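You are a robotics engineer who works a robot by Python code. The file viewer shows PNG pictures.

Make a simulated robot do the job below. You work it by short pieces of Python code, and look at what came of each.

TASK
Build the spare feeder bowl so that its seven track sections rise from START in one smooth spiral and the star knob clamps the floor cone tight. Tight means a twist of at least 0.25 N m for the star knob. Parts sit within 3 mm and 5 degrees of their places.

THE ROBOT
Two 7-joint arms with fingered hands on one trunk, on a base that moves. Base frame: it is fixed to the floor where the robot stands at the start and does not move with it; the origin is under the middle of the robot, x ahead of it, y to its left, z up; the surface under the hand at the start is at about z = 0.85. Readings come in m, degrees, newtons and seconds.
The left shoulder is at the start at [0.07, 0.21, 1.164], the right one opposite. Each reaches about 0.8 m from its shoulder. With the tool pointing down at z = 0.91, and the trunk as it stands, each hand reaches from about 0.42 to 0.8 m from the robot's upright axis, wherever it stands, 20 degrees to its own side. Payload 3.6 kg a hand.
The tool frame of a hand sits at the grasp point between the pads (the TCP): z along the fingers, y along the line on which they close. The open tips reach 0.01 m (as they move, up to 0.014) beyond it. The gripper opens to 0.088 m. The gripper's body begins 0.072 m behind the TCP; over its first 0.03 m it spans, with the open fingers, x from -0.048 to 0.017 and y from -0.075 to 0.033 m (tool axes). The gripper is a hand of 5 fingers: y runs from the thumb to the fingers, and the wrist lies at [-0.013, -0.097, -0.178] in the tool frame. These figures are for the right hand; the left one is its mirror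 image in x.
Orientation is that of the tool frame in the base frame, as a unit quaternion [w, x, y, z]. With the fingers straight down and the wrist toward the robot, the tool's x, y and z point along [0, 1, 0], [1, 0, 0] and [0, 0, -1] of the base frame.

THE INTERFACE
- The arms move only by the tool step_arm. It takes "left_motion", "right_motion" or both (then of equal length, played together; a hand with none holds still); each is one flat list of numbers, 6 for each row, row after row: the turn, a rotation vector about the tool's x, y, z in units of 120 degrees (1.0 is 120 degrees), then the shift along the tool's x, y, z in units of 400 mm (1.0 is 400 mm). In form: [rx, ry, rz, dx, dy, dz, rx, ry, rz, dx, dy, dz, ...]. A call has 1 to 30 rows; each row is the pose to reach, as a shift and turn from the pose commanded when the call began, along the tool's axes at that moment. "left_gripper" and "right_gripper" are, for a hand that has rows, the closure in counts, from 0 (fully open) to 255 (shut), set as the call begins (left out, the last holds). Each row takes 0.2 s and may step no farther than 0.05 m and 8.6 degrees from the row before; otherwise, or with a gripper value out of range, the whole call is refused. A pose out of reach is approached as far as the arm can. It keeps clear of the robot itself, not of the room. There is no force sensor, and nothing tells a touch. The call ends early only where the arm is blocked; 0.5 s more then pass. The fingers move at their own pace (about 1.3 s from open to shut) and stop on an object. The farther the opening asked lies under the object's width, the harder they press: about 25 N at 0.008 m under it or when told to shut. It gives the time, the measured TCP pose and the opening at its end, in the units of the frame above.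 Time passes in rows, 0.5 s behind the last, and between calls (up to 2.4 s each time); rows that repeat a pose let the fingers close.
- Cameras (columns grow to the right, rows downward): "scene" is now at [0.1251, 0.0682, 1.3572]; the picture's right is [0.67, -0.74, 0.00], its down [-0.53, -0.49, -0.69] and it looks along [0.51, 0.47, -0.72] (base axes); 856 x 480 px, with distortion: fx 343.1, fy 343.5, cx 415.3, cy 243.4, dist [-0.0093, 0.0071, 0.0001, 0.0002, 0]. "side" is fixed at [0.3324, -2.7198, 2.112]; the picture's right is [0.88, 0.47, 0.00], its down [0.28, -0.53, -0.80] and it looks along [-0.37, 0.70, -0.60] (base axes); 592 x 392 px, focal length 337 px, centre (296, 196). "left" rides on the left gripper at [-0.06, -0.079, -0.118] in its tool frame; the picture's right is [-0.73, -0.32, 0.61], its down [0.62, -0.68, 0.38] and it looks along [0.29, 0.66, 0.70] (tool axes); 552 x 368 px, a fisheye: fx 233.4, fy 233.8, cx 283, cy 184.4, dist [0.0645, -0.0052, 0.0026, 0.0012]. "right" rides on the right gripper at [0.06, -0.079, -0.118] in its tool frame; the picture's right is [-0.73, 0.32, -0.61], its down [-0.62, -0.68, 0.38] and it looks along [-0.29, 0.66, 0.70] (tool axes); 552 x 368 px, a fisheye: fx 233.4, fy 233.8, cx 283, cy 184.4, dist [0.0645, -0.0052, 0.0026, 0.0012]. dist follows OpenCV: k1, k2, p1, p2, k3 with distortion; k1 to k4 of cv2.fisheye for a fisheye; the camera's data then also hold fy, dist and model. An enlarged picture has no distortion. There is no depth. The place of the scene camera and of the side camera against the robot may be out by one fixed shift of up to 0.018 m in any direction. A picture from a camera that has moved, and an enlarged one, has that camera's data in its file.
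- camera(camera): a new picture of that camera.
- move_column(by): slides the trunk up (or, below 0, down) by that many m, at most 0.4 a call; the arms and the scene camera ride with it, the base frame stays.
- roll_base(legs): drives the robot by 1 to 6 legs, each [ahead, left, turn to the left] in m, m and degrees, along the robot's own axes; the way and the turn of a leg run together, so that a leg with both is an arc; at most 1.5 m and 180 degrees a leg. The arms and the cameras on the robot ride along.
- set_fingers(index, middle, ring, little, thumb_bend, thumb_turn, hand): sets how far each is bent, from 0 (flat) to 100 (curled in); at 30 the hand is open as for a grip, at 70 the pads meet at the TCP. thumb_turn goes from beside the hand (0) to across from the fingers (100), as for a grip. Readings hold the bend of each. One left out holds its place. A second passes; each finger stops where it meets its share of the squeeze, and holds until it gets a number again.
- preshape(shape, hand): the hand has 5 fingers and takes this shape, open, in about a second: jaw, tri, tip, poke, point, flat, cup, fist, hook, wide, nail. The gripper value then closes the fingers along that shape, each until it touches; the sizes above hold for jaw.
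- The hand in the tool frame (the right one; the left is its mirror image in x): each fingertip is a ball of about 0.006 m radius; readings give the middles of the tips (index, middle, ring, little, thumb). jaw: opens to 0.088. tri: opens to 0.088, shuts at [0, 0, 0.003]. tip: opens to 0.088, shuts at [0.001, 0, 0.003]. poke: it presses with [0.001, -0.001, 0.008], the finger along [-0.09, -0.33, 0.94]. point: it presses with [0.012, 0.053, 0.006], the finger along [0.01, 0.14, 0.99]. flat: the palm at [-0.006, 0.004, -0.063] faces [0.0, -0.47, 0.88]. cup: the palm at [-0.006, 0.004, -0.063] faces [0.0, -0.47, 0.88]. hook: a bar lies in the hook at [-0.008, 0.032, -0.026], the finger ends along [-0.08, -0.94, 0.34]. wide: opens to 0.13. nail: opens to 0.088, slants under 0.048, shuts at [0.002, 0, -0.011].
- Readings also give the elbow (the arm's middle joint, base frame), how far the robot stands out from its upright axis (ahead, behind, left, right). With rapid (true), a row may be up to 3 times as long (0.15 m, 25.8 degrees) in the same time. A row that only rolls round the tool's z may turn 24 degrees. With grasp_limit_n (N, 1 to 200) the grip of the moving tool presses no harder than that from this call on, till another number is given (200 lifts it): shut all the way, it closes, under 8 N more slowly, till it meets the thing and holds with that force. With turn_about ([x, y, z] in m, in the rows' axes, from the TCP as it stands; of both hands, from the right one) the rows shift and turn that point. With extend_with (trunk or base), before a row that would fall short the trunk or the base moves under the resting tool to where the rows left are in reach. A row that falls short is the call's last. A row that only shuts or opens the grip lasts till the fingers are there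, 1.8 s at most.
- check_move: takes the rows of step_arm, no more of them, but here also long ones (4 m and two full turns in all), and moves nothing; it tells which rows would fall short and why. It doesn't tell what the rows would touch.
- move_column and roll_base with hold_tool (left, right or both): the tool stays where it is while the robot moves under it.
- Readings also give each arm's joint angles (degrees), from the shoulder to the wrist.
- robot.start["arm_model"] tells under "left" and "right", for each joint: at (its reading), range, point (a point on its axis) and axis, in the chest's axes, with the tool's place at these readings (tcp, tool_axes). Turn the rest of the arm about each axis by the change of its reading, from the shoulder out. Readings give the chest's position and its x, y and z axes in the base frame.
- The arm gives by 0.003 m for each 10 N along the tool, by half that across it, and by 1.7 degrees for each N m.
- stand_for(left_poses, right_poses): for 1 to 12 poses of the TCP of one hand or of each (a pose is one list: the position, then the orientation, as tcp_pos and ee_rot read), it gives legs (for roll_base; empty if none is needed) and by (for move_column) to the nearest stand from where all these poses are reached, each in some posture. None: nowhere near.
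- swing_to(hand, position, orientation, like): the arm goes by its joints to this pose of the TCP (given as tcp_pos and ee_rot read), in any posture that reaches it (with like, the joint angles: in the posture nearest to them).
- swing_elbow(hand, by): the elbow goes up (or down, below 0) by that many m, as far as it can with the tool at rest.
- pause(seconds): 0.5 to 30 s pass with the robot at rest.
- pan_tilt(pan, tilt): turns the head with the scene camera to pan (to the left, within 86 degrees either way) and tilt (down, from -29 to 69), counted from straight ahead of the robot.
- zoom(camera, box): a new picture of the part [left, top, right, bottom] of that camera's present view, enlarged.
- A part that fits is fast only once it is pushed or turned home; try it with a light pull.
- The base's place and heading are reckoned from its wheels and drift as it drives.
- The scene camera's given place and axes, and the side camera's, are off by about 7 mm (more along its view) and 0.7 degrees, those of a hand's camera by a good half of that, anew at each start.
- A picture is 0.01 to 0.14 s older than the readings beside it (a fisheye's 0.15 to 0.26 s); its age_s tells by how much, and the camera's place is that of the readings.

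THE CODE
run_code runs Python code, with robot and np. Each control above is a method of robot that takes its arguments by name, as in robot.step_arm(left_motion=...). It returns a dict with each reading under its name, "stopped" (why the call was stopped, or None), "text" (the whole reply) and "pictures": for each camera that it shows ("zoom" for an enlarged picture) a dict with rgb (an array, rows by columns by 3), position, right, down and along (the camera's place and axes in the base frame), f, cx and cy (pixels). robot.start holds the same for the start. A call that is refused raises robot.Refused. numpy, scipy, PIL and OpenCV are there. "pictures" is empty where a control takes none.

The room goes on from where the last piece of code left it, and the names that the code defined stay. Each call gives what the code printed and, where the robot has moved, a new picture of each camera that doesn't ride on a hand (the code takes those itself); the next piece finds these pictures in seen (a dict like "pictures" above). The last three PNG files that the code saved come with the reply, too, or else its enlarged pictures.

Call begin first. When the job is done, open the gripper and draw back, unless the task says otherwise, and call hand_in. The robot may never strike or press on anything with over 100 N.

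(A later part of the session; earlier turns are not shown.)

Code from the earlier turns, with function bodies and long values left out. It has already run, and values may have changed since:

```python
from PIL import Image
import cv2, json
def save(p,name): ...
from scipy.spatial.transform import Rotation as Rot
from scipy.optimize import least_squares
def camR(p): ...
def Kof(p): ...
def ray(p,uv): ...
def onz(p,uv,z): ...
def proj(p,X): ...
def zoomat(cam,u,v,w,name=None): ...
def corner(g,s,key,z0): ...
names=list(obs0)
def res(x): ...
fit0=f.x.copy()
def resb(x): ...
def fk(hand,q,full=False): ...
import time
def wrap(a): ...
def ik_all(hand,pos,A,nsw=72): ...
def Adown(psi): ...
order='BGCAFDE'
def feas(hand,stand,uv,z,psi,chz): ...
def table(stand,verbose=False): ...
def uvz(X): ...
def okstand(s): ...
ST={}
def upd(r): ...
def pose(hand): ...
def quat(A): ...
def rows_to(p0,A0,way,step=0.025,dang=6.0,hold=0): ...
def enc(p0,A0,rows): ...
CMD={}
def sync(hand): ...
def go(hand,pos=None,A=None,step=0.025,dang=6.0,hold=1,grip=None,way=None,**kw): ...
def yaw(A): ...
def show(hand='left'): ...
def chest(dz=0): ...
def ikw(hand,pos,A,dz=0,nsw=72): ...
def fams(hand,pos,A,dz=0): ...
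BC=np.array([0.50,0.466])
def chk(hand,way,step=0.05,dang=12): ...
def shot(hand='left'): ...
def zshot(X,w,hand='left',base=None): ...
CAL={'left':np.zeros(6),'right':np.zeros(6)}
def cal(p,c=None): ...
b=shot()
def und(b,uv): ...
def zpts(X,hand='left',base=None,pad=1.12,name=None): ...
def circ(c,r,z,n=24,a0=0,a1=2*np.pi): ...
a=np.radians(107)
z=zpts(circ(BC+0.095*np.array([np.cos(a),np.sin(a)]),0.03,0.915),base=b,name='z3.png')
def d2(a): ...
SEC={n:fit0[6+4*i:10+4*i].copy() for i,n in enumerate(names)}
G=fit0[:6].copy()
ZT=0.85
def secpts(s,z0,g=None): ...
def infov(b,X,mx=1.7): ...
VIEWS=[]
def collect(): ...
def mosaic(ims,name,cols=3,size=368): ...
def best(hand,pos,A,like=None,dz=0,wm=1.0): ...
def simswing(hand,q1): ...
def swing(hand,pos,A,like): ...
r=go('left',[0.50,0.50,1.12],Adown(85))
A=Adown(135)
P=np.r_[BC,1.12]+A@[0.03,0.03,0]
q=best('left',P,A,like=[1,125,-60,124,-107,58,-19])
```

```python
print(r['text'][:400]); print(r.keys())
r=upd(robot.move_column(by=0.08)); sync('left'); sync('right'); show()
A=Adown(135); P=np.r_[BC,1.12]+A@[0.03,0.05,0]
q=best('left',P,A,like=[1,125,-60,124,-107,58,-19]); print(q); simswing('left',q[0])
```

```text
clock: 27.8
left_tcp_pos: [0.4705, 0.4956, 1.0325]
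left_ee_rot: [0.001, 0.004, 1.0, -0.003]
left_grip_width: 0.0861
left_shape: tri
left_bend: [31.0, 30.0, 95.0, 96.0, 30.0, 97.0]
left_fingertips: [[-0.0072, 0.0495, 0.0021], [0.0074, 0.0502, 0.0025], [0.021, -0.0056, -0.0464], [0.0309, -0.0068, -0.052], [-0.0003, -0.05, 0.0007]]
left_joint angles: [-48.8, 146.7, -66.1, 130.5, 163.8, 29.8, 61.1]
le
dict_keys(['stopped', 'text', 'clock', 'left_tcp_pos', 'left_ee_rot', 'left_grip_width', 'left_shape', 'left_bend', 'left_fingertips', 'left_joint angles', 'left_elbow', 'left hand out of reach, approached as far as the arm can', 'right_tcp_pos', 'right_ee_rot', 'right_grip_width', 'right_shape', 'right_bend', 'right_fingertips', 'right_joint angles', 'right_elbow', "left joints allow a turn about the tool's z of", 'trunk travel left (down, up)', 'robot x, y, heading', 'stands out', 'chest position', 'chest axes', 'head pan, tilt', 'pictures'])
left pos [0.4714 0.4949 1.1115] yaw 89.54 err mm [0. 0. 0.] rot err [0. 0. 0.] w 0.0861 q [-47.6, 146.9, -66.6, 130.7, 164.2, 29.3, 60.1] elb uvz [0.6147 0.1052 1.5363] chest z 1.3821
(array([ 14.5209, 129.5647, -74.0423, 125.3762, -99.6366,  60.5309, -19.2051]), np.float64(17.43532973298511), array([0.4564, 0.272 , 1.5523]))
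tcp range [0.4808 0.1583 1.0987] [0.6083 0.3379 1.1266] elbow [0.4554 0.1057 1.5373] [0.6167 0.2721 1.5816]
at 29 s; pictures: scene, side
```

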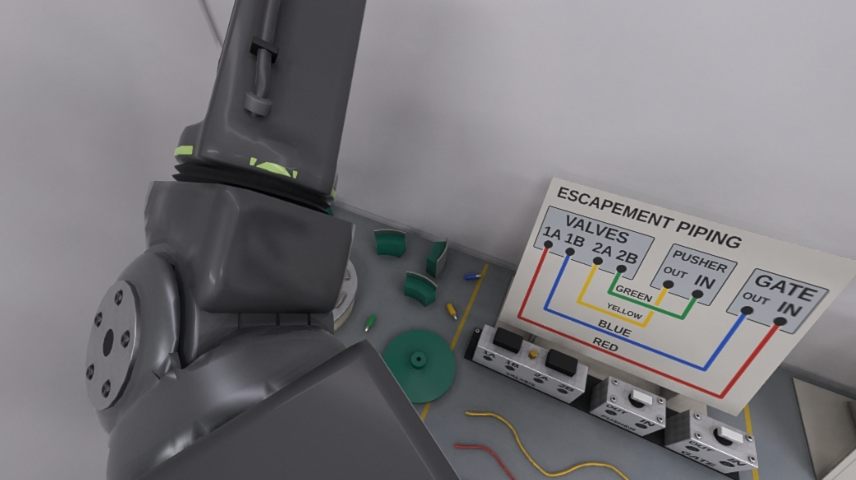

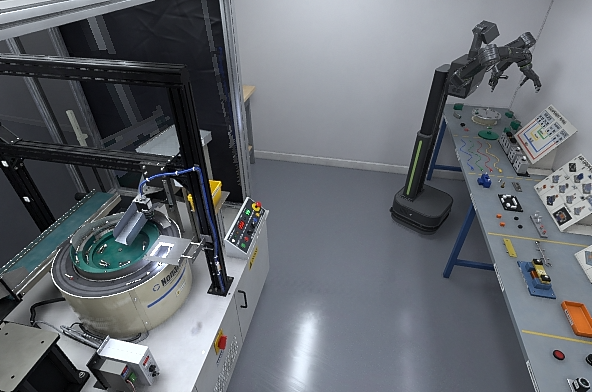

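```python
class Halt(Exception): pass
def upd(r):
    for k in [k for k in ST if k not in r and ('reach' in k or 'allow' in k)]: ST.pop(k)
    ST.update({k:v for k,v in r.items() if k not in('pictures','text')})
    odd=[k for k in r if k not in KNOWN]
    for k in odd: print('NOTE:',k,r[k])
    if r.get('stopped'): print('STOPPED:',r['stopped'])
    return r
KNOWN=set(robot.start.keys())
def go(hand,pos=None,A=None,step=0.025,dang=6.0,hold=1,grip=None,way=None,**kw):
    p0,A0=CMD[hand]
    if way is None: way=[(p0 if pos is None else np.array(pos,float),A0 if A is None else A)]
    rows=rows_to(p0,A0,way,step,dang,hold); r=None
    while rows:
        n=0
        while n<min(30,len(rows)) and np.degrees(np.linalg.norm(Rot.from_matrix(A0.T@rows[n][1]).as_rotvec()))<118 and np.abs(A0.T@(rows[n][0]-p0)).max()<0.395: n+=1
        ch,rows=rows[:n],rows[n:]
        a={hand+'_motion':enc(p0,A0,ch)}
        if grip is not None: a[hand+'_gripper']=int(grip)
        r=upd(robot.step_arm(**a,**kw)); p0,A0=ch[-1]; CMD[hand]=(p0,A0)
        if r.get('stopped') or any('out of reach' in k for k in r):
            sync(hand); show(hand); raise Halt('move ended early')
    return r
r=swing('left',P,A,q[0]); collect()
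for psi,zz,off in [(135,1.02,0.05),(175,1.04,0.02),(215,1.02,0.04)]:
    A=Adown(psi); P=np.r_[BC,zz]+A@[0.03,off,0]
    r=go('left',P,A,hold=3); show()
    collect()
mosaic([v['full']['rgb'] for v in VIEWS[5:]],'m1.png',2)
```

```text
left pos [0.4437 0.4807 1.12  ] yaw 134.77 err mm [0.3 0.6 0. ] rot err [-0.15  0.06 -0.23] w 0.0861 q [13.4, 129.5, -73.4, 125.6, -99.5, 60.0, -18.8] elb uvz [0.4571 0.2721 1.5545] chest z 1.384
['full', 'plate', 'S', 'A', 'B', 'G']
NOTE: left joints allow a turn about the tool's z of [50.0, -230.0]
left pos [0.4448 0.4798 1.0199] yaw 134.77 err mm [ 1.4 -0.3 -0.1] rot err [-0.11 -0.04 -0.23] w 0.0861 q [9.0, 111.3, -75.8, 116.5, -110.8, 58.6, -7.5] elb uvz [0.5017 0.298  1.466 ] chest z 1.384
['full', 'plate', 'S', 'A', 'B', 'G']
NOTE: left joints allow a turn about the tool's z of [100.0, -320.0]
left pos [0.4769 0.438  1.0396] yaw 174.89 err mm [-0.6  0.1 -0.4] rot err [ 0.01  0.16 -0.11] w 0.0861 q [12.1, 107.8, -65.8, 107.0, -77.9, 72.1, 5.7] elb uvz [0.5085 0.2946 1.4532] chest z 1.3861
['full', 'plate', 'S', 'A', 'B', 'G']
NOTE: left joints allow a turn about the tool's z of [140.0, -220.0]
left pos [0.4851 0.4189 1.0192] yaw -144.77 err mm [ 0.7  0.4 -0.8] rot err [0.21 0.15 0.23] w 0.0861 q [13.6, 104.3, -70.4, 96.1, -52.4, 67.2, 20.6] elb uvz [0.5093 0.2994 1.4346] chest z 1.3861
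['full', 'plate', 'S', 'G']
at 40 s; pictures: scene, side, m1.png
```

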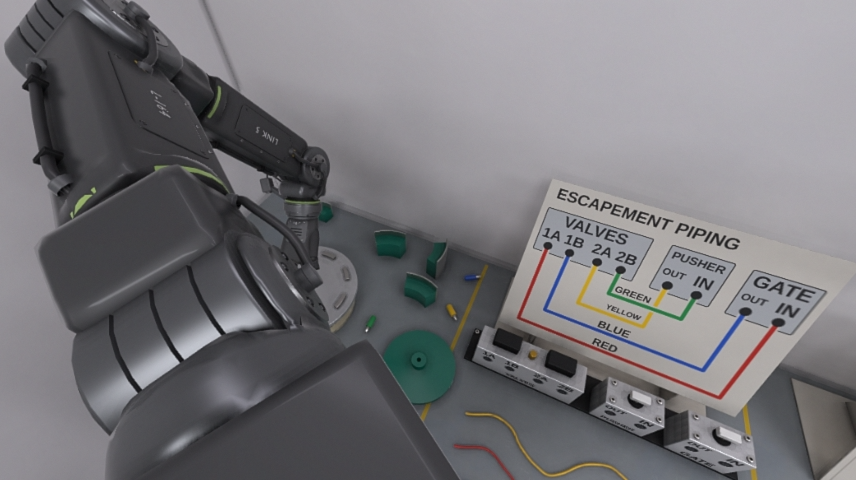

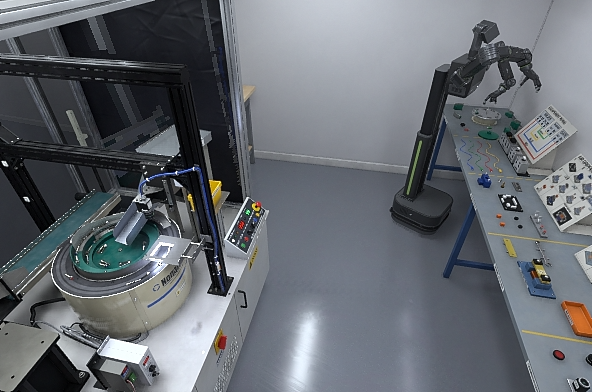

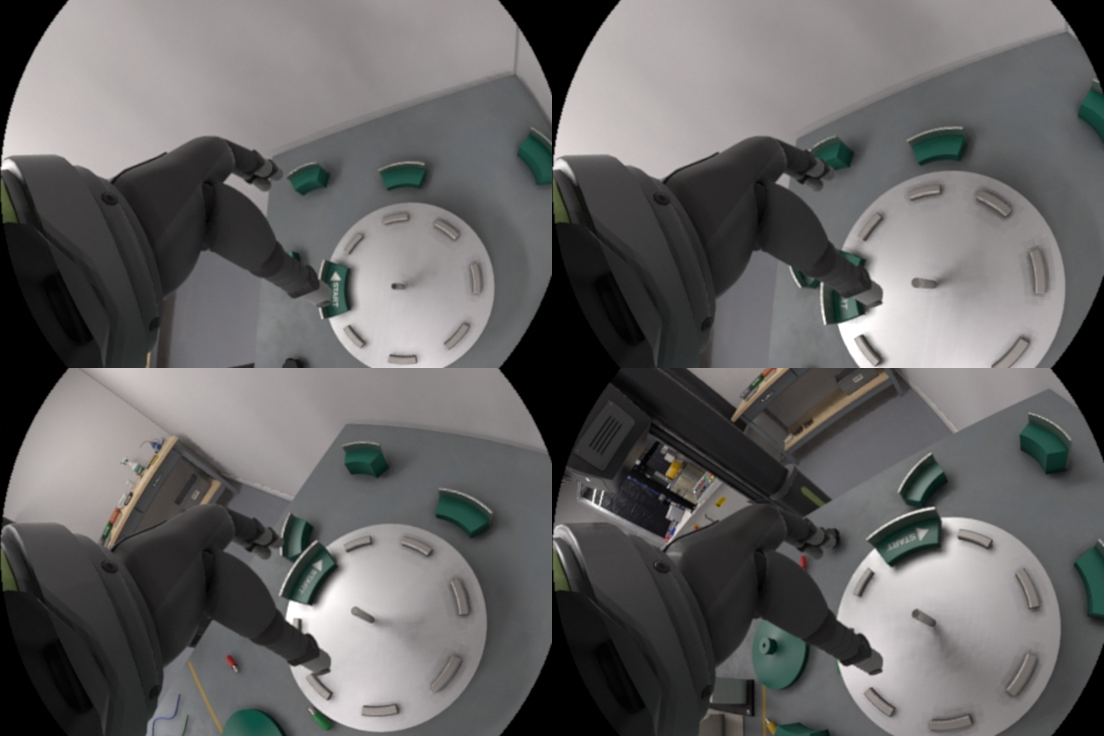

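```python
from scipy.ndimage import map_coordinates, gaussian_filter
FULLCAM={k:VIEWS[0]['full'][k] for k in ('f','fy','cx','cy','dist','model')}
HANDPOLY=np.array([(0,150),(110,174),(190,131),(222,128),(262,148),(288,170),(284,188),(262,198),(246,194),(272,213),(284,243),(319,262),(340,295),(327,314),(288,304),(238,276),(205,262),(172,304),(152,368),(0,368)],np.float32)
def handhid(p,X):
    if 'hand' not in p or p['hand']!='left': return np.zeros(len(X),bool)
    q=dict(cal(p)); q.update(FULLCAM); uv=proj(q,X); poly=p.get('poly',HANDPOLY)
    return np.array([cv2.pointPolygonTest(poly,(float(u),float(v)),False)>=0 for u,v in uv])
def feat(p):
    if 'feat' not in p:
        im=p['rgb'].astype(np.float32)+12; L=np.log(im)
        lum=L.mean(2); gr=L[...,1]-L[...,0]
        p['feat']=[gaussian_filter(lum,0.8),gaussian_filter(gr,0.8)]
    return p['feat']
def occluded(o,X,tris,eps=0.0012):
    if tris is None or len(tris)==0: return np.zeros(len(X),bool)
    d=X-o; Ln=np.linalg.norm(d,axis=1); d=d/Ln[:,None]
    a=tris[:,0]; e1=tris[:,1]-a; e2=tris[:,2]-a; s=o-a; n=np.cross(e1,e2)
    det=-(d@n.T); det[np.abs(det)<1e-14]=1e-14
    t=(np.einsum('ij,ij->i',s,n))[None]/det
    u=(d@np.cross(e2,s).T)/det; v=(d@np.cross(s,e1).T)/det
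    return ((u>=0)&(v>=0)&(u+v<=1)&(t>0.01)&(t<Ln[:,None]-eps)).any(1)
def strip(P,Q):
    return np.concatenate([np.stack([P[:-1],P[1:],Q[1:]],1),np.stack([P[:-1],Q[1:],Q[:-1]],1)])
def sec_local(g,h,n=9,inset=0.0):
    ri,ro,rw,al,dh,wh=g; a=np.linspace(al,-al,n); t=h+dh*np.linspace(0,1,n)
    f=lambda r,z:np.c_[r*np.cos(a),r*np.sin(a),z*np.ones(n)]
    return dict(ib=f(ri,0),it=f(ri,t),ot=f(ro,t),ow=f(ro,t+wh),ww=f(rw,t+wh),wb=f(rw,0),ob=f(ro,0))
def sec_tris(g,h):
    c=sec_local(g,h,13); T=[strip(c[a],c[b]) for a,b in(('ib','it'),('it','ot'),('ot','ow'),('ow','ww'),('ww','wb'),('wb','ib'))]
    for e in(0,-1):
        T.append(np.array([[c['ib'][e],c['it'][e],c['ot'][e]],[c['ib'][e],c['ot'][e],c['ob'][e]],[c['ob'][e],c['ow'][e],c['ww'][e]],[c['ob'][e],c['ww'][e],c['wb'][e]]]))
    return np.concatenate(T)
def sec_edges(g,h):
    """samples, tangents, kind (0 lum,1 green, 2 either)"""
    c=sec_local(g,h,25); P=[];Tn=[];K=[]
    for k,kind in(('ib',1),('it',2),('ot',2),('ow',2),('ww',0),('wb',0)):
        x=c[k]; P.append(x[1:-1]); Tn.append(x[2:]-x[:-2]); K+=[kind]*23
    t=np.linspace(0.12,0.88,9)[:,None]
    for e in(0,-1):
        for a,b,kind in(('ib','ob',1),('it','ot',2),('ib','it',2),('ob','ot',1),('ot','ow',2),('wb','ww',0)):
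            P.append(c[a][e]+t*(c[b][e]-c[a][e])); Tn.append(np.tile(c[b][e]-c[a][e],(9,1))); K+=[kind]*9
    Tn=np.vstack(Tn); return np.vstack(P),Tn/np.linalg.norm(Tn,axis=1,keepdims=True),np.array(K)
def Rz(a): c,s=np.cos(a),np.sin(a); return np.array([[c,-s,0],[s,c,0],[0,0,1.]])
def sec_pose(s,z0): return Rz(s[2]),np.array([s[0],s[1],z0])
def disc_tris(c,r,z0,z1,n=48):
    a=circ(c,r,z1,n+1); b=circ(c,r,z0,n+1); return np.concatenate([strip(a,b),strip(a,np.tile([c[0],c[1],z1],(n+1,1)))[:n]])
def match(p,X,Tn,K,tris,rng,thr=0.03,hide=True):
    q=cal(p); uv=proj(q,X); t=proj(q,X+Tn*1e-4)-uv; t/=np.linalg.norm(t,axis=1,keepdims=True)+1e-12; nr=np.c_[-t[:,1],t[:,0]]
    H,W=p['rgb'].shape[:2]; ok=(uv[:,0]>3)&(uv[:,0]<W-4)&(uv[:,1]>3)&(uv[:,1]<H-4)&((X-q['position'])@q['along']>0.02)
    idx=np.where(ok)[0]
    if len(idx):
        hid=occluded(q['position'],X[idx],tris)
        if hide: hid|=handhid(p,X[idx])
        idx=idx[~hid]
    if not len(idx): return idx,np.zeros((0,2)),np.zeros((0,2)),np.zeros(0)
    s=np.arange(-rng-1,rng+1.01,0.5); F=feat(p); prof=[]
    for f in F:
        acc=0
        for dt in(-2,-1,0,1,2):
            pts=uv[idx,None]+s[None,:,None]*nr[idx,None]+dt*t[idx,None]
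            acc=acc+map_coordinates(f,[pts[...,1],pts[...,0]],order=1,mode='nearest')
        acc=acc/5; prof.append(np.abs(acc[:,2:]-acc[:,:-2]))
    s=s[1:-1]; k=K[idx][:,None]
    gmag=np.where(k==0,prof[0],np.where(k==1,prof[1],np.hypot(prof[0],prof[1])))
    pk=(gmag[:,1:-1]>=gmag[:,2:])&(gmag[:,1:-1]>=gmag[:,:-2]); sc=gmag[:,1:-1]*pk*np.exp(-0.5*(s[1:-1]/(0.8*rng))**2)
    j=sc.argmax(1)+1; ar=np.arange(len(idx)); g0,gm,gp=gmag[ar,j],gmag[ar,j-1],gmag[ar,j+1]
    off=s[j]+0.5*0.5*(gm-gp)/np.minimum(gm-2*g0+gp,-1e-9); good=(sc.max(1)>0)&(g0>thr)
    idx=idx[good]; return idx,uv[idx]+off[good,None]*nr[idx],nr[idx],np.minimum(g0[good]/0.08,1)
def overlay(p,X,tris=None,hide=True,col=(255,0,0),im=None,m=None):
    q=cal(p); im=p['rgb'].copy() if im is None else im; uv=proj(q,X); hid=occluded(q['position'],X,tris)
    if hide: hid|=handhid(p,X)
    hid|=((X-q['position'])@q['along']<0.02)
    for u,v in uv[~hid]:
        if abs(u)<3000 and abs(v)<3000: cv2.circle(im,(int(round(u*16)),int(round(v*16))),14,col,-1,cv2.LINE_AA,4)
    return im
def rim_edges(c,r,z,n=144):
    a=np.linspace(0,2*np.pi,n,endpoint=False); return np.c_[c[0]+r*np.cos(a),c[1]+r*np.sin(a),np.full(n,z)],np.c_[-np.sin(a),np.cos(a),np.zeros(n)],np.zeros(n,int)
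PL=np.array([*BC,0.915,0.119,np.radians(-164)])  # cx cy z R phi
def starttris(PL): R,t=sec_pose([PL[0],PL[1],PL[4]],PL[2]); return sec_tris(G,0.005)@R.T+t
x=np.r_[PL[:4],np.zeros(6)]
for rng in(30,20,12,6,3):
    CAL['left']=x[4:].copy(); M=[]
    for v in VIEWS:
        X,Tn,K=rim_edges(x[:2],x[3],x[2]); M.append(match(v['plate'],X,Tn,K,starttris(np.r_[x[:4],PL[4]]),rng))
    def rs(y):
        X,_,_=rim_edges(y[:2],y[3],y[2]); o=[]
        for v,(idx,uv,nr,w) in zip(VIEWS,M): o.append(((proj(cal(v['plate'],y[4:]),X[idx])-uv)*nr).sum(1)*w)
        return np.concatenate(o+[y[4:7]/0.004,y[7:]/0.007])
    f=least_squares(rs,x,loss='cauchy',f_scale=max(1,rng/5),x_scale=0.001); x=f.x; print(rng,x,np.median(np.abs(f.fun)),len(f.fun))
CAL['left']=x[4:].copy(); PL[:4]=x[:4]
mosaic([overlay(v['plate'],rim_edges(PL[:2],PL[3],PL[2])[0]) for v in VIEWS],'m1.png',3,400)
```

```text
30 [ 0.4878  0.4544  0.916   0.115  -0.0054 -0.0077 -0.0033 -0.008   0.0162  0.0261] 1.0042526516252401 870
20 [ 0.4881  0.4552  0.9194  0.1128 -0.0016 -0.0056 -0.0007 -0.0058  0.0079  0.0348] 0.39165841112693167 1043
12 [ 0.4881  0.4553  0.92    0.1127 -0.0015 -0.0058 -0.0009 -0.0063  0.0078  0.0375] 0.36317030248950555 1042
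6 [ 0.488   0.4553  0.9206  0.1126 -0.0013 -0.0062 -0.0012 -0.0075  0.0078  0.041 ] 0.3381966860033924 1039
3 [ 0.4879  0.4553  0.9199  0.1125 -0.0011 -0.0062 -0.0003 -0.0078  0.0079  0.0433] 0.32189092303267475 1026
at 40 s; pictures: m1.png
```

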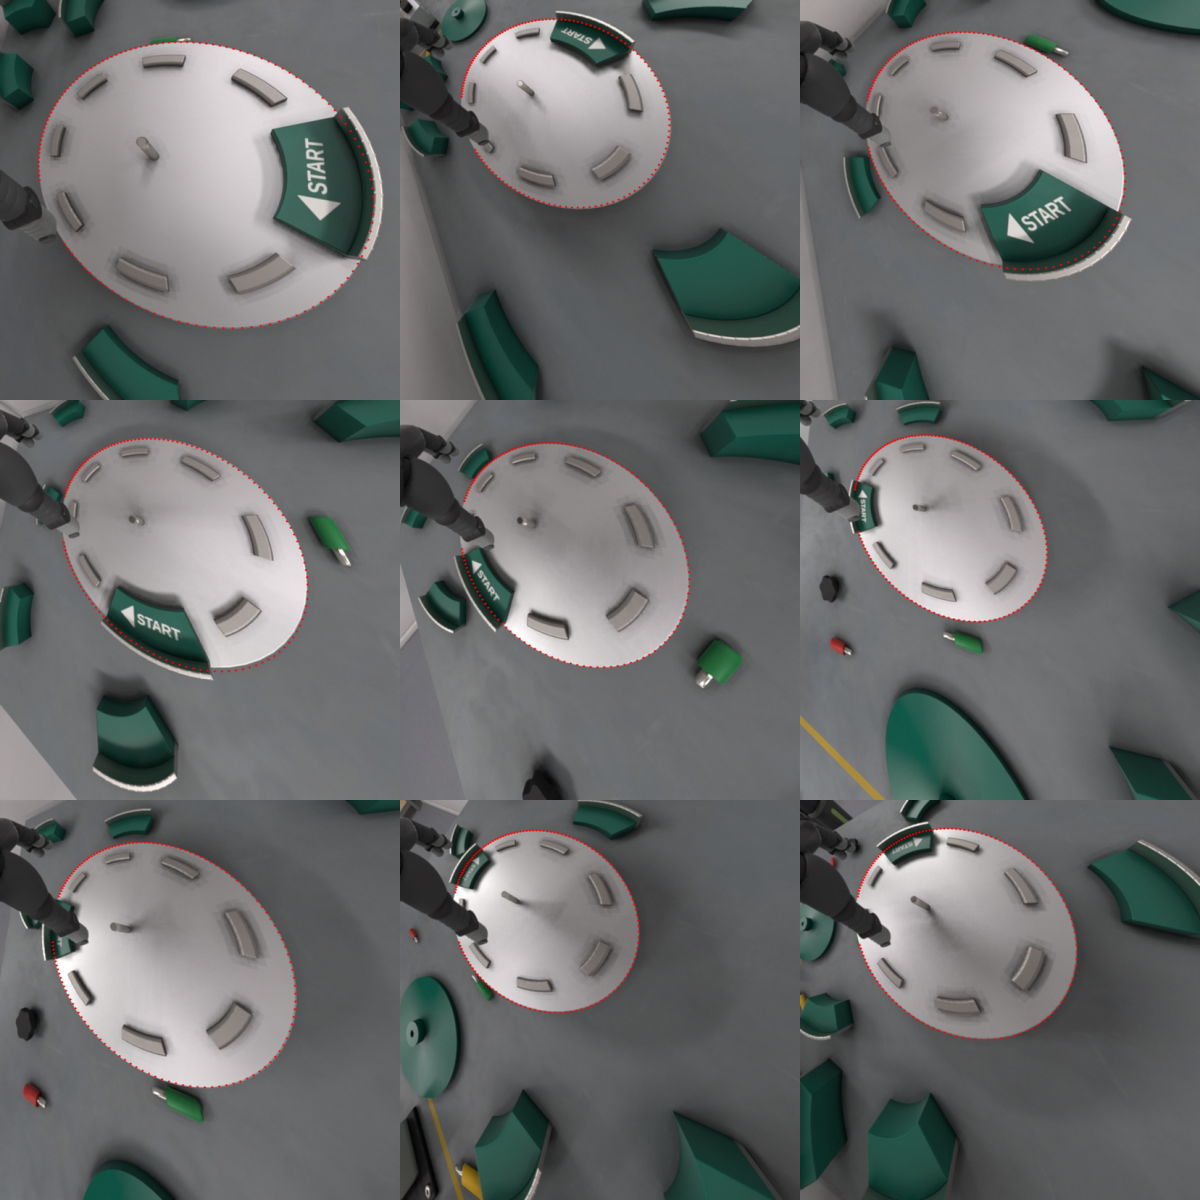

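```python
from scipy.optimize import minimize
def mid2s(m,g=None):   # m: x,y of the section's middle, phi, h
    return np.array([m[0]-0.09*np.cos(m[2]),m[1]-0.09*np.sin(m[2]),m[2],m[3]])
def s2mid(s): return np.array([s[0]+0.09*np.cos(s[2]),s[1]+0.09*np.sin(s[2]),s[2],s[3]])
def green_sil(p,g,s,z0):
    c=sec_local(g,s[3],9); R,t=sec_pose(s,z0); q=cal(p); M=np.zeros(p['rgb'].shape[:2],np.uint8)
    T=[strip(c[a],c[b]) for a,b in(('ib','it'),('it','ot'),('ob','ib'),('ot','ob'),('ot','ow'))]
    for e in(0,-1): T.append(np.array([[c['ib'][e],c['it'][e],c['ot'][e]],[c['ib'][e],c['ot'][e],c['ob'][e]]]))
    T=np.concatenate(T)@R.T+t; uv=np.clip(proj(q,T.reshape(-1,3)),-2000,2000).reshape(-1,3,2)
    for u in uv: cv2.fillConvexPoly(M,np.round(u).astype(np.int32),1)
    return M
def gmask(p):
    if 'gm' not in p: p['gm']=(feat(p)[1]>0.2).astype(np.float32)
    return p['gm']
CAL['left']=np.array([-0.002,-0.004,-0.001,-0.005,0.008,0.01])
G=fit0[:6]*[0.965,0.965,0.965,1,0.965,0.965]; ZT=0.853
MID={}
for i,n in enumerate(names):
    m=s2mid(fit0[6+4*i:10+4*i]); m[:2]=PL[:2]+(m[:2]-[0.503,0.470])*0.965; m[3]=0.011+0.007*order.index(n)
    ps=[v[n] for v in VIEWS if n in v]
    def cost(d): return -sum(((2*gmask(p)-1)*green_sil(p,G,mid2s(m+[d[0],d[1],d[2]*10,0]),ZT)).sum()/p['f']**2 for p in ps)
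    f=minimize(cost,[0,0,0],method='Nelder-Mead',options=dict(initial_simplex=np.r_[np.zeros((1,3)),np.eye(3)*0.008],xatol=3e-4,fatol=1e-5))
    MID[n]=m+[f.x[0],f.x[1],f.x[2]*10,0]; print(n,len(ps),f.x,MID[n])
def ovsec(p,s,z0,tris=None,**k):
    R,t=sec_pose(s,z0); T=sec_tris(G,s[3])@R.T+t
    return overlay(p,sec_edges(G,s[3])[0]@R.T+t,T if tris is None else np.concatenate([T,tris]),**k)
ims=[ovsec([v[n] for v in VIEWS if n in v][-1],mid2s(MID[n]),ZT) for n in names]+[ovsec(VIEWS[k]['S'],[PL[0],PL[1],PL[4],0.004],PL[2]) for k in(0,8)]
mosaic(ims,'m1.png',3,400)
```

```text
A 3 [ 0.0076  0.009  -0.0079] [0.2614 0.6147 1.8716 0.032 ]
B 5 [ 0.0062  0.0067 -0.0015] [0.4495 0.628  1.6669 0.011 ]
C 3 [ 0.0037  0.0055 -0.0055] [0.669  0.6618 0.4619 0.025 ]
D 3 [0.0065 0.0102 0.0023] [0.7129 0.4233 0.5722 0.046 ]
E 2 [ 0.0081  0.0112 -0.0047] [ 0.755   0.3061 -1.2383  0.053 ]
F 3 [0.0091 0.0125 0.0057] [0.663  0.2831 0.1977 0.039 ]
G 4 [0.0071 0.005  0.001 ] [ 0.2766  0.4314 -2.39    0.018 ]
at 40 s; pictures: m1.png
```

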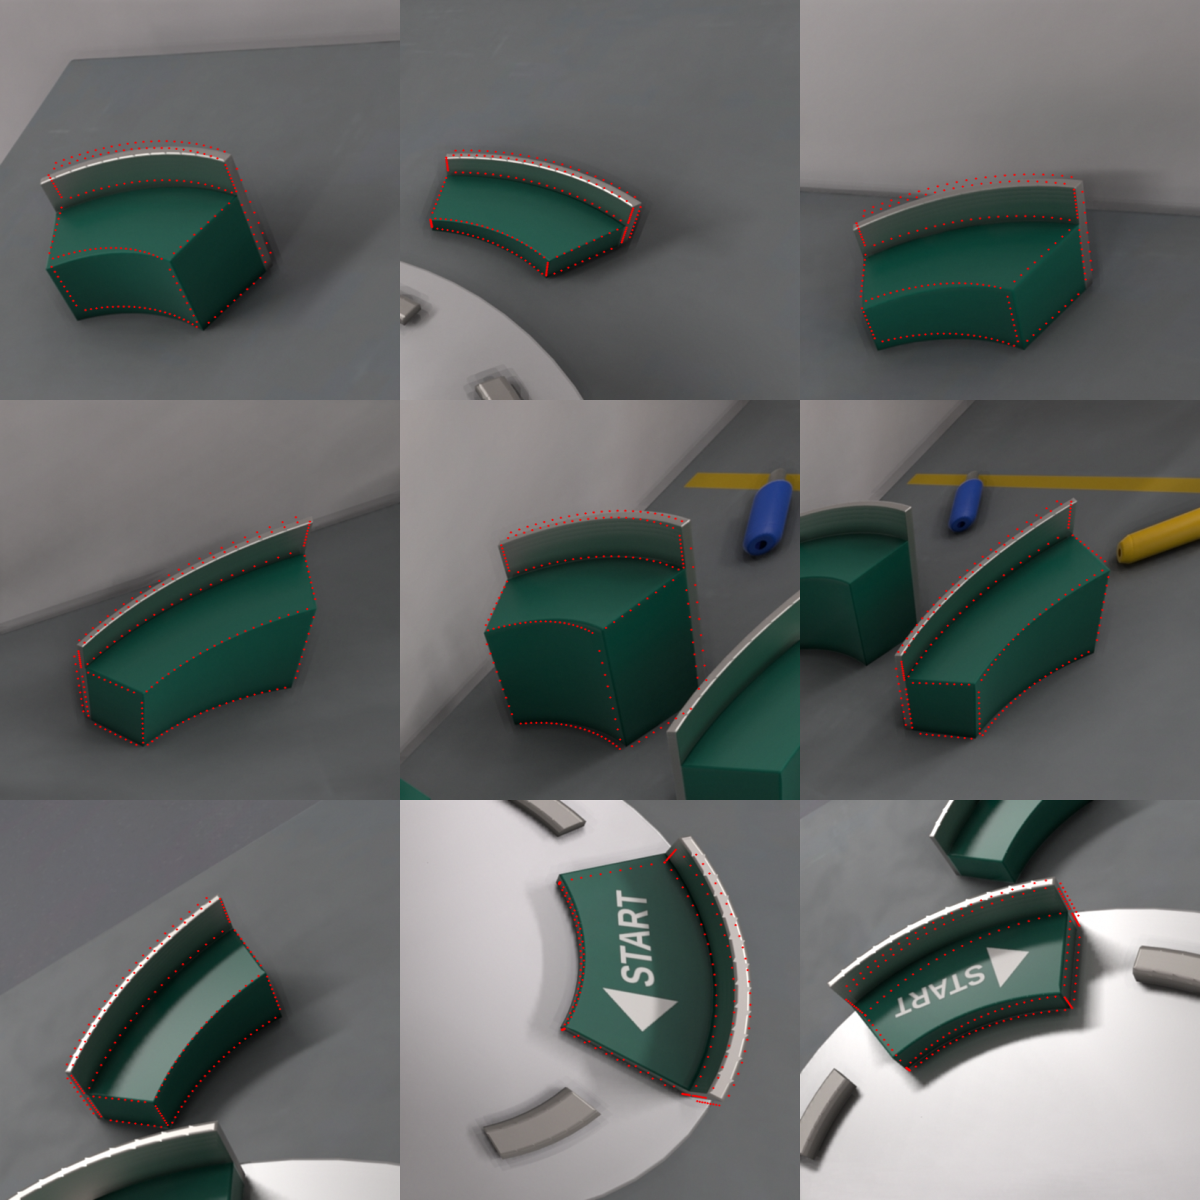

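```python
NV=len(VIEWS)
def unpack(y):
    return dict(c=y[:6],PL=y[6:11],G=y[11:17],ZT=y[17],hs=y[18:20],M={n:y[20+4*i:24+4*i] for i,n in enumerate(names)},dv=y[48:].reshape(-1,6))
def objs(u):
    O={}
    for n in names:
        s=mid2s(u['M'][n]); R,t=sec_pose(s,u['ZT']); X,Tn,K=sec_edges(u['G'],s[3]); O[n]=(X@R.T+t,Tn@R.T,K,(u['G'],s[3],R,t))
    g=u['G'].copy(); g[4]=u['hs'][1]; P=u['PL']; R,t=sec_pose([P[0],P[1],P[4]],P[2]); X,Tn,K=sec_edges(g,u['hs'][0]); O['S']=(X@R.T+t,Tn@R.T,K,(g,u['hs'][0],R,t))
    O['plate']=rim_edges(P[:2],P[3],P[2])+(None,)
    return O
def alltris(O,u):
    T=[sec_tris(o[3][0],o[3][1])@o[3][2].T+o[3][3] for n,o in O.items() if o[3] is not None]
    P=u['PL']; return np.concatenate(T+[disc_tris(P[:2],P[3]-0.0005,P[2]-0.01,P[2]-0.0003)])
y=np.r_[CAL['left'],PL,G,ZT,0.009,0.001,np.concatenate([MID[n] for n in names]),np.zeros(6*NV)]
t0=time.time()
for rng in(14,9,5,3):
    u=unpack(y); O=objs(u); T=alltris(O,u); M=[]
    for i,v in enumerate(VIEWS):
        CAL['left']=u['c']+u['dv'][i]
        for n in v:
            if n!='full': M.append((i,n,v[n],match(v[n],*O[n][:3],T,rng)))
    def rs(y):
        u=unpack(y); O=objs(u); o=[]
        for i,n,p,(idx,uv,nr,w) in M:
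            if len(idx): o.append(((proj(cal(p,u['c']+u['dv'][i]),O[n][0][idx])-uv)*nr).sum(1)*w*0.4)
        return np.concatenate(o)
    pri=lambda y:np.r_[y[:3]/0.004,y[3:6]/0.007,(y[48:].reshape(-1,6)/[3e-4,3e-4,3e-4,1.5e-3,1.5e-3,1.5e-3]).ravel()]
    c_=max(0.35,rng/12)
    def rob(r,c): return np.sign(r)*c*np.sqrt(np.log1p((r/c)**2))
    f=least_squares(lambda y:np.r_[rob(rs(y),c_),pri(y)*0.5],y,x_scale=0.001,max_nfev=8); y=f.x; r_=rs(y); print(rng,np.median(np.abs(r_))/0.4,len(r_),time.time()-t0)
u=unpack(y)
for k in u: print(k,u[k])
CAL['left']=u['c'].copy(); PL=u['PL'].copy(); G=u['G'].copy(); ZT=u['ZT']; MID={n:u['M'][n].copy() for n in names}; HS=u['hs'].copy(); YJ=y.copy()
print(np.degrees(G[3]),np.degrees(PL[4]))
O=objs(u); T=alltris(O,u)
ims=[overlay([v[n] for v in VIEWS if n in v][-1],O[n][0],T) for n in names]+[overlay(VIEWS[k]['S'],O['S'][0],T) for k in(0,8)]
mosaic(ims,'m1.png',3,400)
```

```text
14 0.3727378803610583 5619 6.748008728027344
9 0.27387664090077013 5860 12.917518138885498
5 0.24920573730319487 5829 18.8247652053833
3 0.23787816637382303 5782 24.99765110015869
c [ 0.0016 -0.0036 -0.0004 -0.0029 -0.0077  0.0069]
PL [ 0.4886  0.4549  0.9198  0.112  -2.8532]
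G [0.0762 0.1056 0.1056 0.3865 0.0069 0.0157]
ZT 0.8493030399710162
hs [ 0.0115 -0.0003]
M {'A': array([0.2586, 0.6147, 1.9508, 0.032 ]), 'B': array([0.4486, 0.6304, 1.6857, 0.0112]), 'C': array([0.671 , 0.664 , 0.5281, 0.0252]), 'D': array([0.7165, 0.4234, 0.5682, 0.0458]), 'E': array([ 0.7627,  0.3036, -1.1816,  0.053 ]), 'F': array([0.6674, 0.2798, 0.1573, 0.0391]), 'G': array([ 0.2746,  0.4312, -2.3915,  0.0186])}
dv [[-0.0002  0.0003  0.0005  0.0004  0.0001  0.0021]
 [ 0.0001  0.0007  0.0008 -0.0005 -0.0021 -0.0005]
 [-0.     -0.0004 -0.0001 -0.001  -0.001  -0.0002]
 [ 0.0009 -0.0006 -0.0008 -0.0001  0.0006 -0.002 ]
 [-0.0007  0.0001 -0.0002 -0.0002 -0.0016  0.002 ]
 [ 0.0001  0.0003  0.     -0.0015  0.0038 -0.0058]
 [-0.0002  0.0004  0.0006  0.002   0.0007  0.0025]
 [-0.0004 -0.0002 -0.0007  0.0004  0.0003  0.002 ]
 [ 0.0003 -0.0004 -0.0001  0.0002 -0.0011  0.0003]]
22.146083342141836 -163.4766683123668
at 40 s; pictures: m1.png
```

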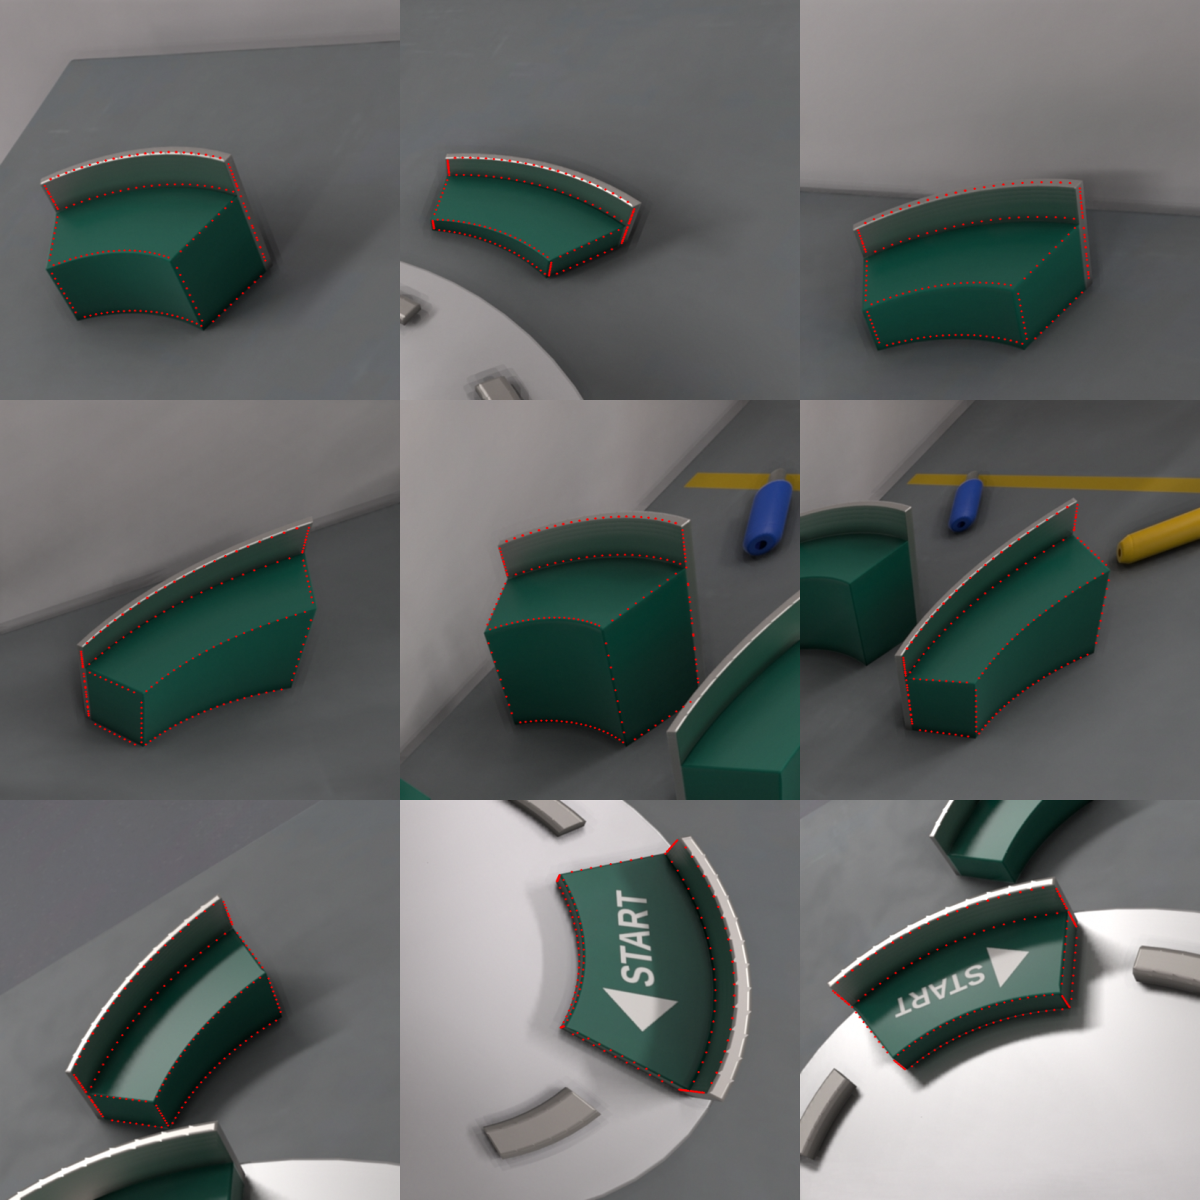

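```python
def unpack(y):
    g=y[11:17].copy(); g[2]=g[1]+0.003
    return dict(c=y[:6],PL=y[6:11],G=g,ZT=y[17],hs=y[18:20],M={n:y[20+4*i:24+4*i] for i,n in enumerate(names)},dv=y[48:].reshape(-1,6))
def joint(y,rngs):
  for rng in rngs:
    u=unpack(y); O=objs(u); T=alltris(O,u); M=[]
    for i,v in enumerate(VIEWS):
        CAL['left']=u['c']+u['dv'][i]
        for n in v:
            if n!='full': M.append((i,n,v[n],match(v[n],*O[n][:3],T,rng)))
    def rs(y):
        u=unpack(y); O=objs(u); o=[]
        for i,n,p,(idx,uv,nr,w) in M:
            if len(idx): o.append(((proj(cal(p,u['c']+u['dv'][i]),O[n][0][idx])-uv)*nr).sum(1)*w*0.4)
        return np.concatenate(o)
    pri=lambda y:np.r_[y[:3]/0.004,y[3:6]/0.007,(y[48:].reshape(-1,6)/[3e-4,3e-4,3e-4,1.5e-3,1.5e-3,1.5e-3]).ravel()]
    f=least_squares(lambda y:np.r_[rob(rs(y),0.35),pri(y)*0.7],y,x_scale=0.001,max_nfev=8); y=f.x; r_=rs(y); print(rng,np.median(np.abs(r_))/0.4,len(r_))
  return y
y=joint(YJ,(3,3,2)); u=unpack(y)
for k in u: print(k,u[k])
CAL['left']=u['c'].copy(); PL=u['PL'].copy(); G=u['G'].copy(); ZT=u['ZT']; MID={n:u['M'][n].copy() for n in names}; HS=u['hs'].copy(); YJ=y.copy()
print(np.degrees(G[3]),np.degrees(PL[4]))
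BC=PL[:2].copy(); ZP=PL[2]; PH0=np.degrees(PL[4])
b=shot()
zr=[zpts(circ(BC+0.091*d2(PH0-45*k),0.022,ZP+0.003),base=b) for k in(1,2,7)]
zs=zpts(np.r_[circ(BC,0.01,ZP),circ(BC,0.01,ZP+0.06)],base=b,name='z2.png')
def ribwire(k,r0=0.087,r1=0.095,ha=10,h=0.006):
    a=np.radians(PH0-45*k); d=np.radians(ha)
    return np.vstack([circ(BC,r,ZP+z,13,a-d,a+d) for r in(r0,r1) for z in(0,h)])
mosaic([overlay(p,ribwire(k)) for p,k in zip(zr,(1,2,7))]+[overlay(zs,np.vstack([circ(BC,0.004,ZP+z,12) for z in(0,0.04,0.05,0.06)]))],'m1.png',2,552)
```

```text
3 0.3391627849755165 5617
3 0.3391439032464853 5616
2 0.3328673734203151 5571
c [ 0.0016 -0.0035 -0.0002 -0.0032 -0.0076  0.0065]
PL [ 0.4886  0.455   0.9202  0.1118 -2.8528]
G [0.076  0.1054 0.1084 0.3866 0.0067 0.0158]
ZT 0.8500942170861245
hs [ 0.0112 -0.0001]
M {'A': array([0.2591, 0.6145, 1.9509, 0.0319]), 'B': array([0.4487, 0.6302, 1.6874, 0.0112]), 'C': array([0.6707, 0.6637, 0.5273, 0.0251]), 'D': array([0.7161, 0.4238, 0.5693, 0.0457]), 'E': array([ 0.7622,  0.304 , -1.1812,  0.0528]), 'F': array([0.6672, 0.2803, 0.1585, 0.0391]), 'G': array([ 0.2751,  0.4312, -2.3906,  0.0184])}
dv [[-0.0001  0.0002  0.0005  0.0004  0.0001  0.0021]
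 [ 0.0001  0.0006  0.0007 -0.0004 -0.0018 -0.0003]
 [ 0.0001 -0.0003 -0.0002 -0.0007 -0.0013 -0.0002]
 [ 0.0006 -0.0006 -0.0007 -0.0001  0.0014 -0.0023]
 [-0.0006  0.0001 -0.0002 -0.0004 -0.0018  0.0021]
 [ 0.0002  0.0003  0.0002 -0.0013  0.0036 -0.0057]
 [-0.0001  0.0003  0.0005  0.002   0.0004  0.0024]
 [-0.0003 -0.0002 -0.0006  0.0001 -0.0001  0.002 ]
 [ 0.0003 -0.0005 -0.0002  0.0003 -0.0009  0.0002]]
22.148721581167862 -163.45213464812664
at 40 s; pictures: z2.png, m1.png
```

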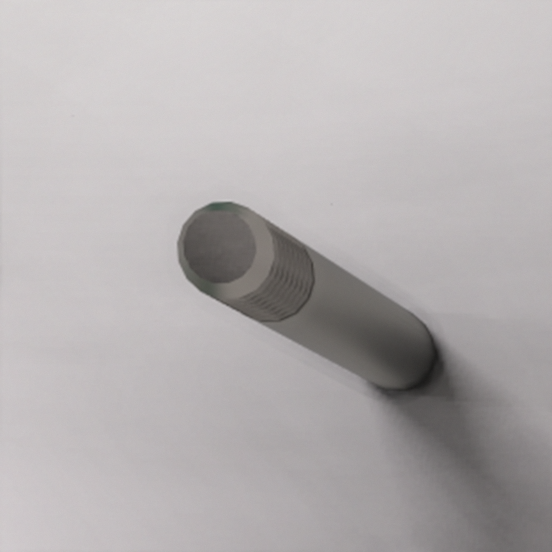

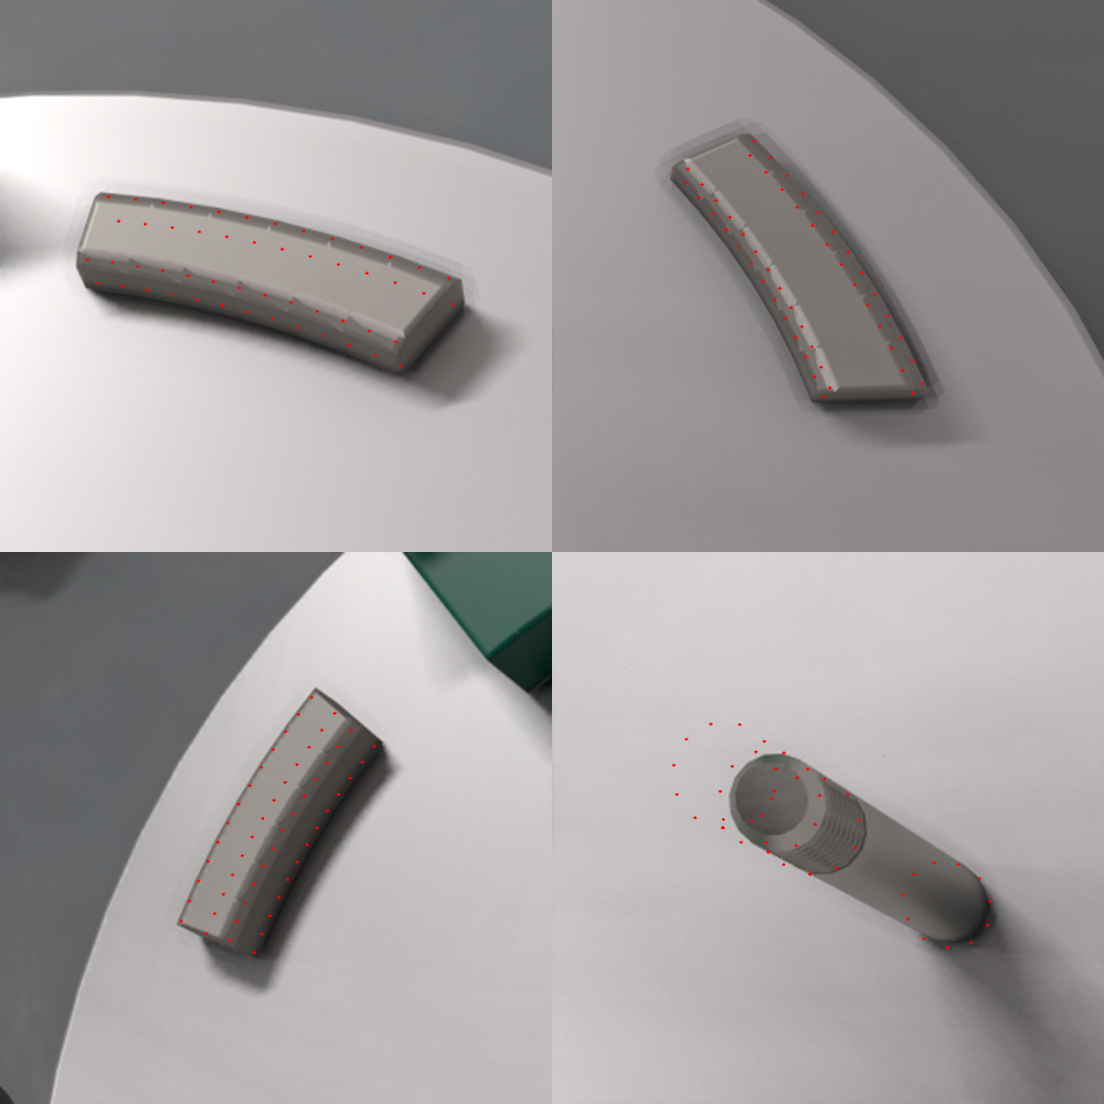

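```python
RG=0.0922
def hmid(n): return 0.011+0.007*order.index(n)+0.0035
def gz(n): return max(0.0115,hmid(n)-0.007)
def pickpose(n): m=MID[n]; ph=np.degrees(m[2]); return np.r_[m[:2]+(RG-0.09)*d2(ph),ZT+gz(n)],Adown(ph)
def slotphi(n): return PH0-45*(order.index(n)+1)
def placepose(n): ph=slotphi(n); return np.r_[BC+RG*d2(ph),ZP+gz(n)],Adown(ph)
def fam2(hand,pos,A,dz=0):
    Q,EL,m=ikw(hand,pos,A,dz,120); out=[]
    for s6 in (-1,1):
        for s5 in (-1,1):
            k=(np.sign(Q[:,5])==s6)&(Q[:,1]>75)&(np.sign(Q[:,4])==s5)&(Q[:,0]<120)&(Q[:,2]<0)
            if k.any():
                i=np.where(k)[0][m[k].argmax()]; out.append((round(m[i]),np.round(Q[i]).astype(int).tolist()))
    return out
for n in order:
    for dz in(0,-0.1):
        print(n,dz,'pick ',fam2('left',*pickpose(n),dz)); print(n,dz,'place',fam2('left',*placepose(n),dz))
```

```text
B 0 pick  [(30, [-36, 77, -37, 63, 39, -28, 142]), (23, [-26, 79, -53, 63, -141, 26, -32])]
B 0 place [(0, [85, 104, -147, 97, 68, -65, 172]), (33, [-21, 98, -57, 97, -99, 48, -3])]
B -0.1 pick  [(26, [45, 103, -121, 85, 41, -31, 144]), (25, [45, 103, -121, 85, -139, 31, -36])]
B -0.1 place [(13, [-53, 130, -53, 112, 119, -17, 159]), (32, [0, 115, -75, 112, -94, 49, -8])]
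G 0 pick  [(6, [-33, 84, -64, 82, 155, -36, 166]), (46, [-15, 84, -85, 82, -20, 35, -17])]
G 0 place [(16, [61, 100, -130, 98, 41, -51, 156]), (27, [-26, 99, -55, 98, -137, 41, -10])]
G -0.1 pick  [(0, [-61, 107, -55, 101, -164, -33, 132]), (7, [87, 134, -140, 101, 96, -72, -163]), (43, [2, 103, -103, 101, -22, 34, -18]), (19, [-47, 104, -65, 101, 5, 32, -39])]
G -0.1 place [(26, [41, 116, -102, 112, 48, -55, 145]), (32, [19, 115, -88, 112, -131, 48, -26])]
C 0 pick  []
C 0 place [(5, [-20, 100, -62, 97, -1, -34, 167]), (25, [48, 100, -119, 97, 7, -35, 147]), (2, [119, 133, -145, 97, -159, 47, -99])]
C -0.1 pick  []
C -0.1 place [(20, [-44, 127, -59, 111, -22, -34, -148]), (31, [25, 116, -92, 111, 17, -32, 139]), (17, [91, 129, -123, 111, -147, 50, -94]), (11, [-54, 131, -57, 111, 153, 37, 44])]
A 0 pick  [(37, [-10, 82, -105, 75, -2, -23, -135]), (32, [-23, 82, -90, 75, 1, -23, -140])]
A 0 place [(18, [63, 103, -129, 96, -40, -16, 148]), (3, [119, 132, -144, 96, 53, -26, 17]), (3, [119, 132, -144, 96, -127, 26, -163]), (39, [-27, 102, -57, 96, 125, 30, 1])]
A -0.1 pick  [(42, [-24, 99, -96, 94, -15, -25, -123]), (9, [31, 106, -138, 94, 3, -24, -155]), (7, [83, 140, -140, 94, -146, 42, -57]), (4, [-62, 100, -65, 94, 158, 27, 72])]
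A -0.1 place [(30, [35, 117, -97, 109, -27, -11, 140]), (28, [51, 119, -105, 109, 11, -9, 96]), (25, [69, 122, -113, 109, -134, 15, -127]), (30, [20, 117, -88, 109, 132, 15, -14])]
F 0 pick  [(43, [19, 75, -75, 101, -4, -38, 107])]
F 0 place [(23, [42, 101, -110, 96, -138, -20, -149]), (4, [92, 112, -143, 96, 151, -17, -91]), (10, [80, 107, -137, 96, -1, 16, 66]), (47, [18, 100, -91, 96, 54, 23, 23])]
F -0.1 pick  [(13, [-53, 106, -5, 119, 0, -41, 125]), (19, [-47, 89, 0, 119, 10, -43, 97]), (1, [-65, 138, -17, 119, 162, 47, -6])]
F -0.1 place [(28, [14, 117, -83, 109, -136, -24, -144]), (26, [68, 121, -111, 109, 138, -23, -71]), (29, [45, 118, -100, 109, -3, 18, 76]), (30, [24, 117, -89, 109, 32, 21, 47])]
D 0 pick  [(52, [34, 77, -87, 79, 16, -29, 111]), (3, [12, 75, -58, 79, -161, 31, -80])]
D 0 place [(7, [-23, 104, -57, 97, -157, -37, -162]), (13, [79, 107, -134, 97, 149, -39, -122]), (46, [28, 101, -97, 97, -2, 35, 37]), (46, [17, 101, -88, 97, 3, 35, 33])]
D -0.1 pick  [(4, [-58, 124, -19, 97, -2, -26, 168]), (46, [-15, 92, -30, 97, 29, -35, 99]), (14, [50, 91, -93, 97, -150, 36, -84]), (0, [-66, 136, -25, 97, 162, 28, 18])]
D -0.1 place [(9, [-14, 122, -68, 109, -152, -44, -163]), (26, [69, 121, -110, 109, 137, -50, -105]), (30, [29, 117, -89, 109, -12, 41, 50]), (29, [14, 118, -81, 109, 1, 40, 38])]
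E 0 pick  []
E 0 place [(5, [-61, 119, -38, 100, -159, -44, 163]), (27, [57, 104, -118, 100, 132, -54, -145]), (38, [-27, 106, -54, 100, -15, 43, 11]), (19, [-47, 112, -43, 100, 3, 42, -3])]
E -0.1 pick  [(29, [51, 75, -81, 70, 135, -49, -87]), (34, [65, 75, -99, 70, -38, 47, 89])]
E -0.1 place [(11, [-46, 135, -59, 112, -153, -53, 155]), (23, [30, 119, -89, 112, 140, -58, -146]), (27, [10, 120, -78, 112, -28, 53, 24]), (21, [-23, 126, -64, 112, 2, 48, -2])]
at 40 s; pictures: none, as the robot has not moved
```

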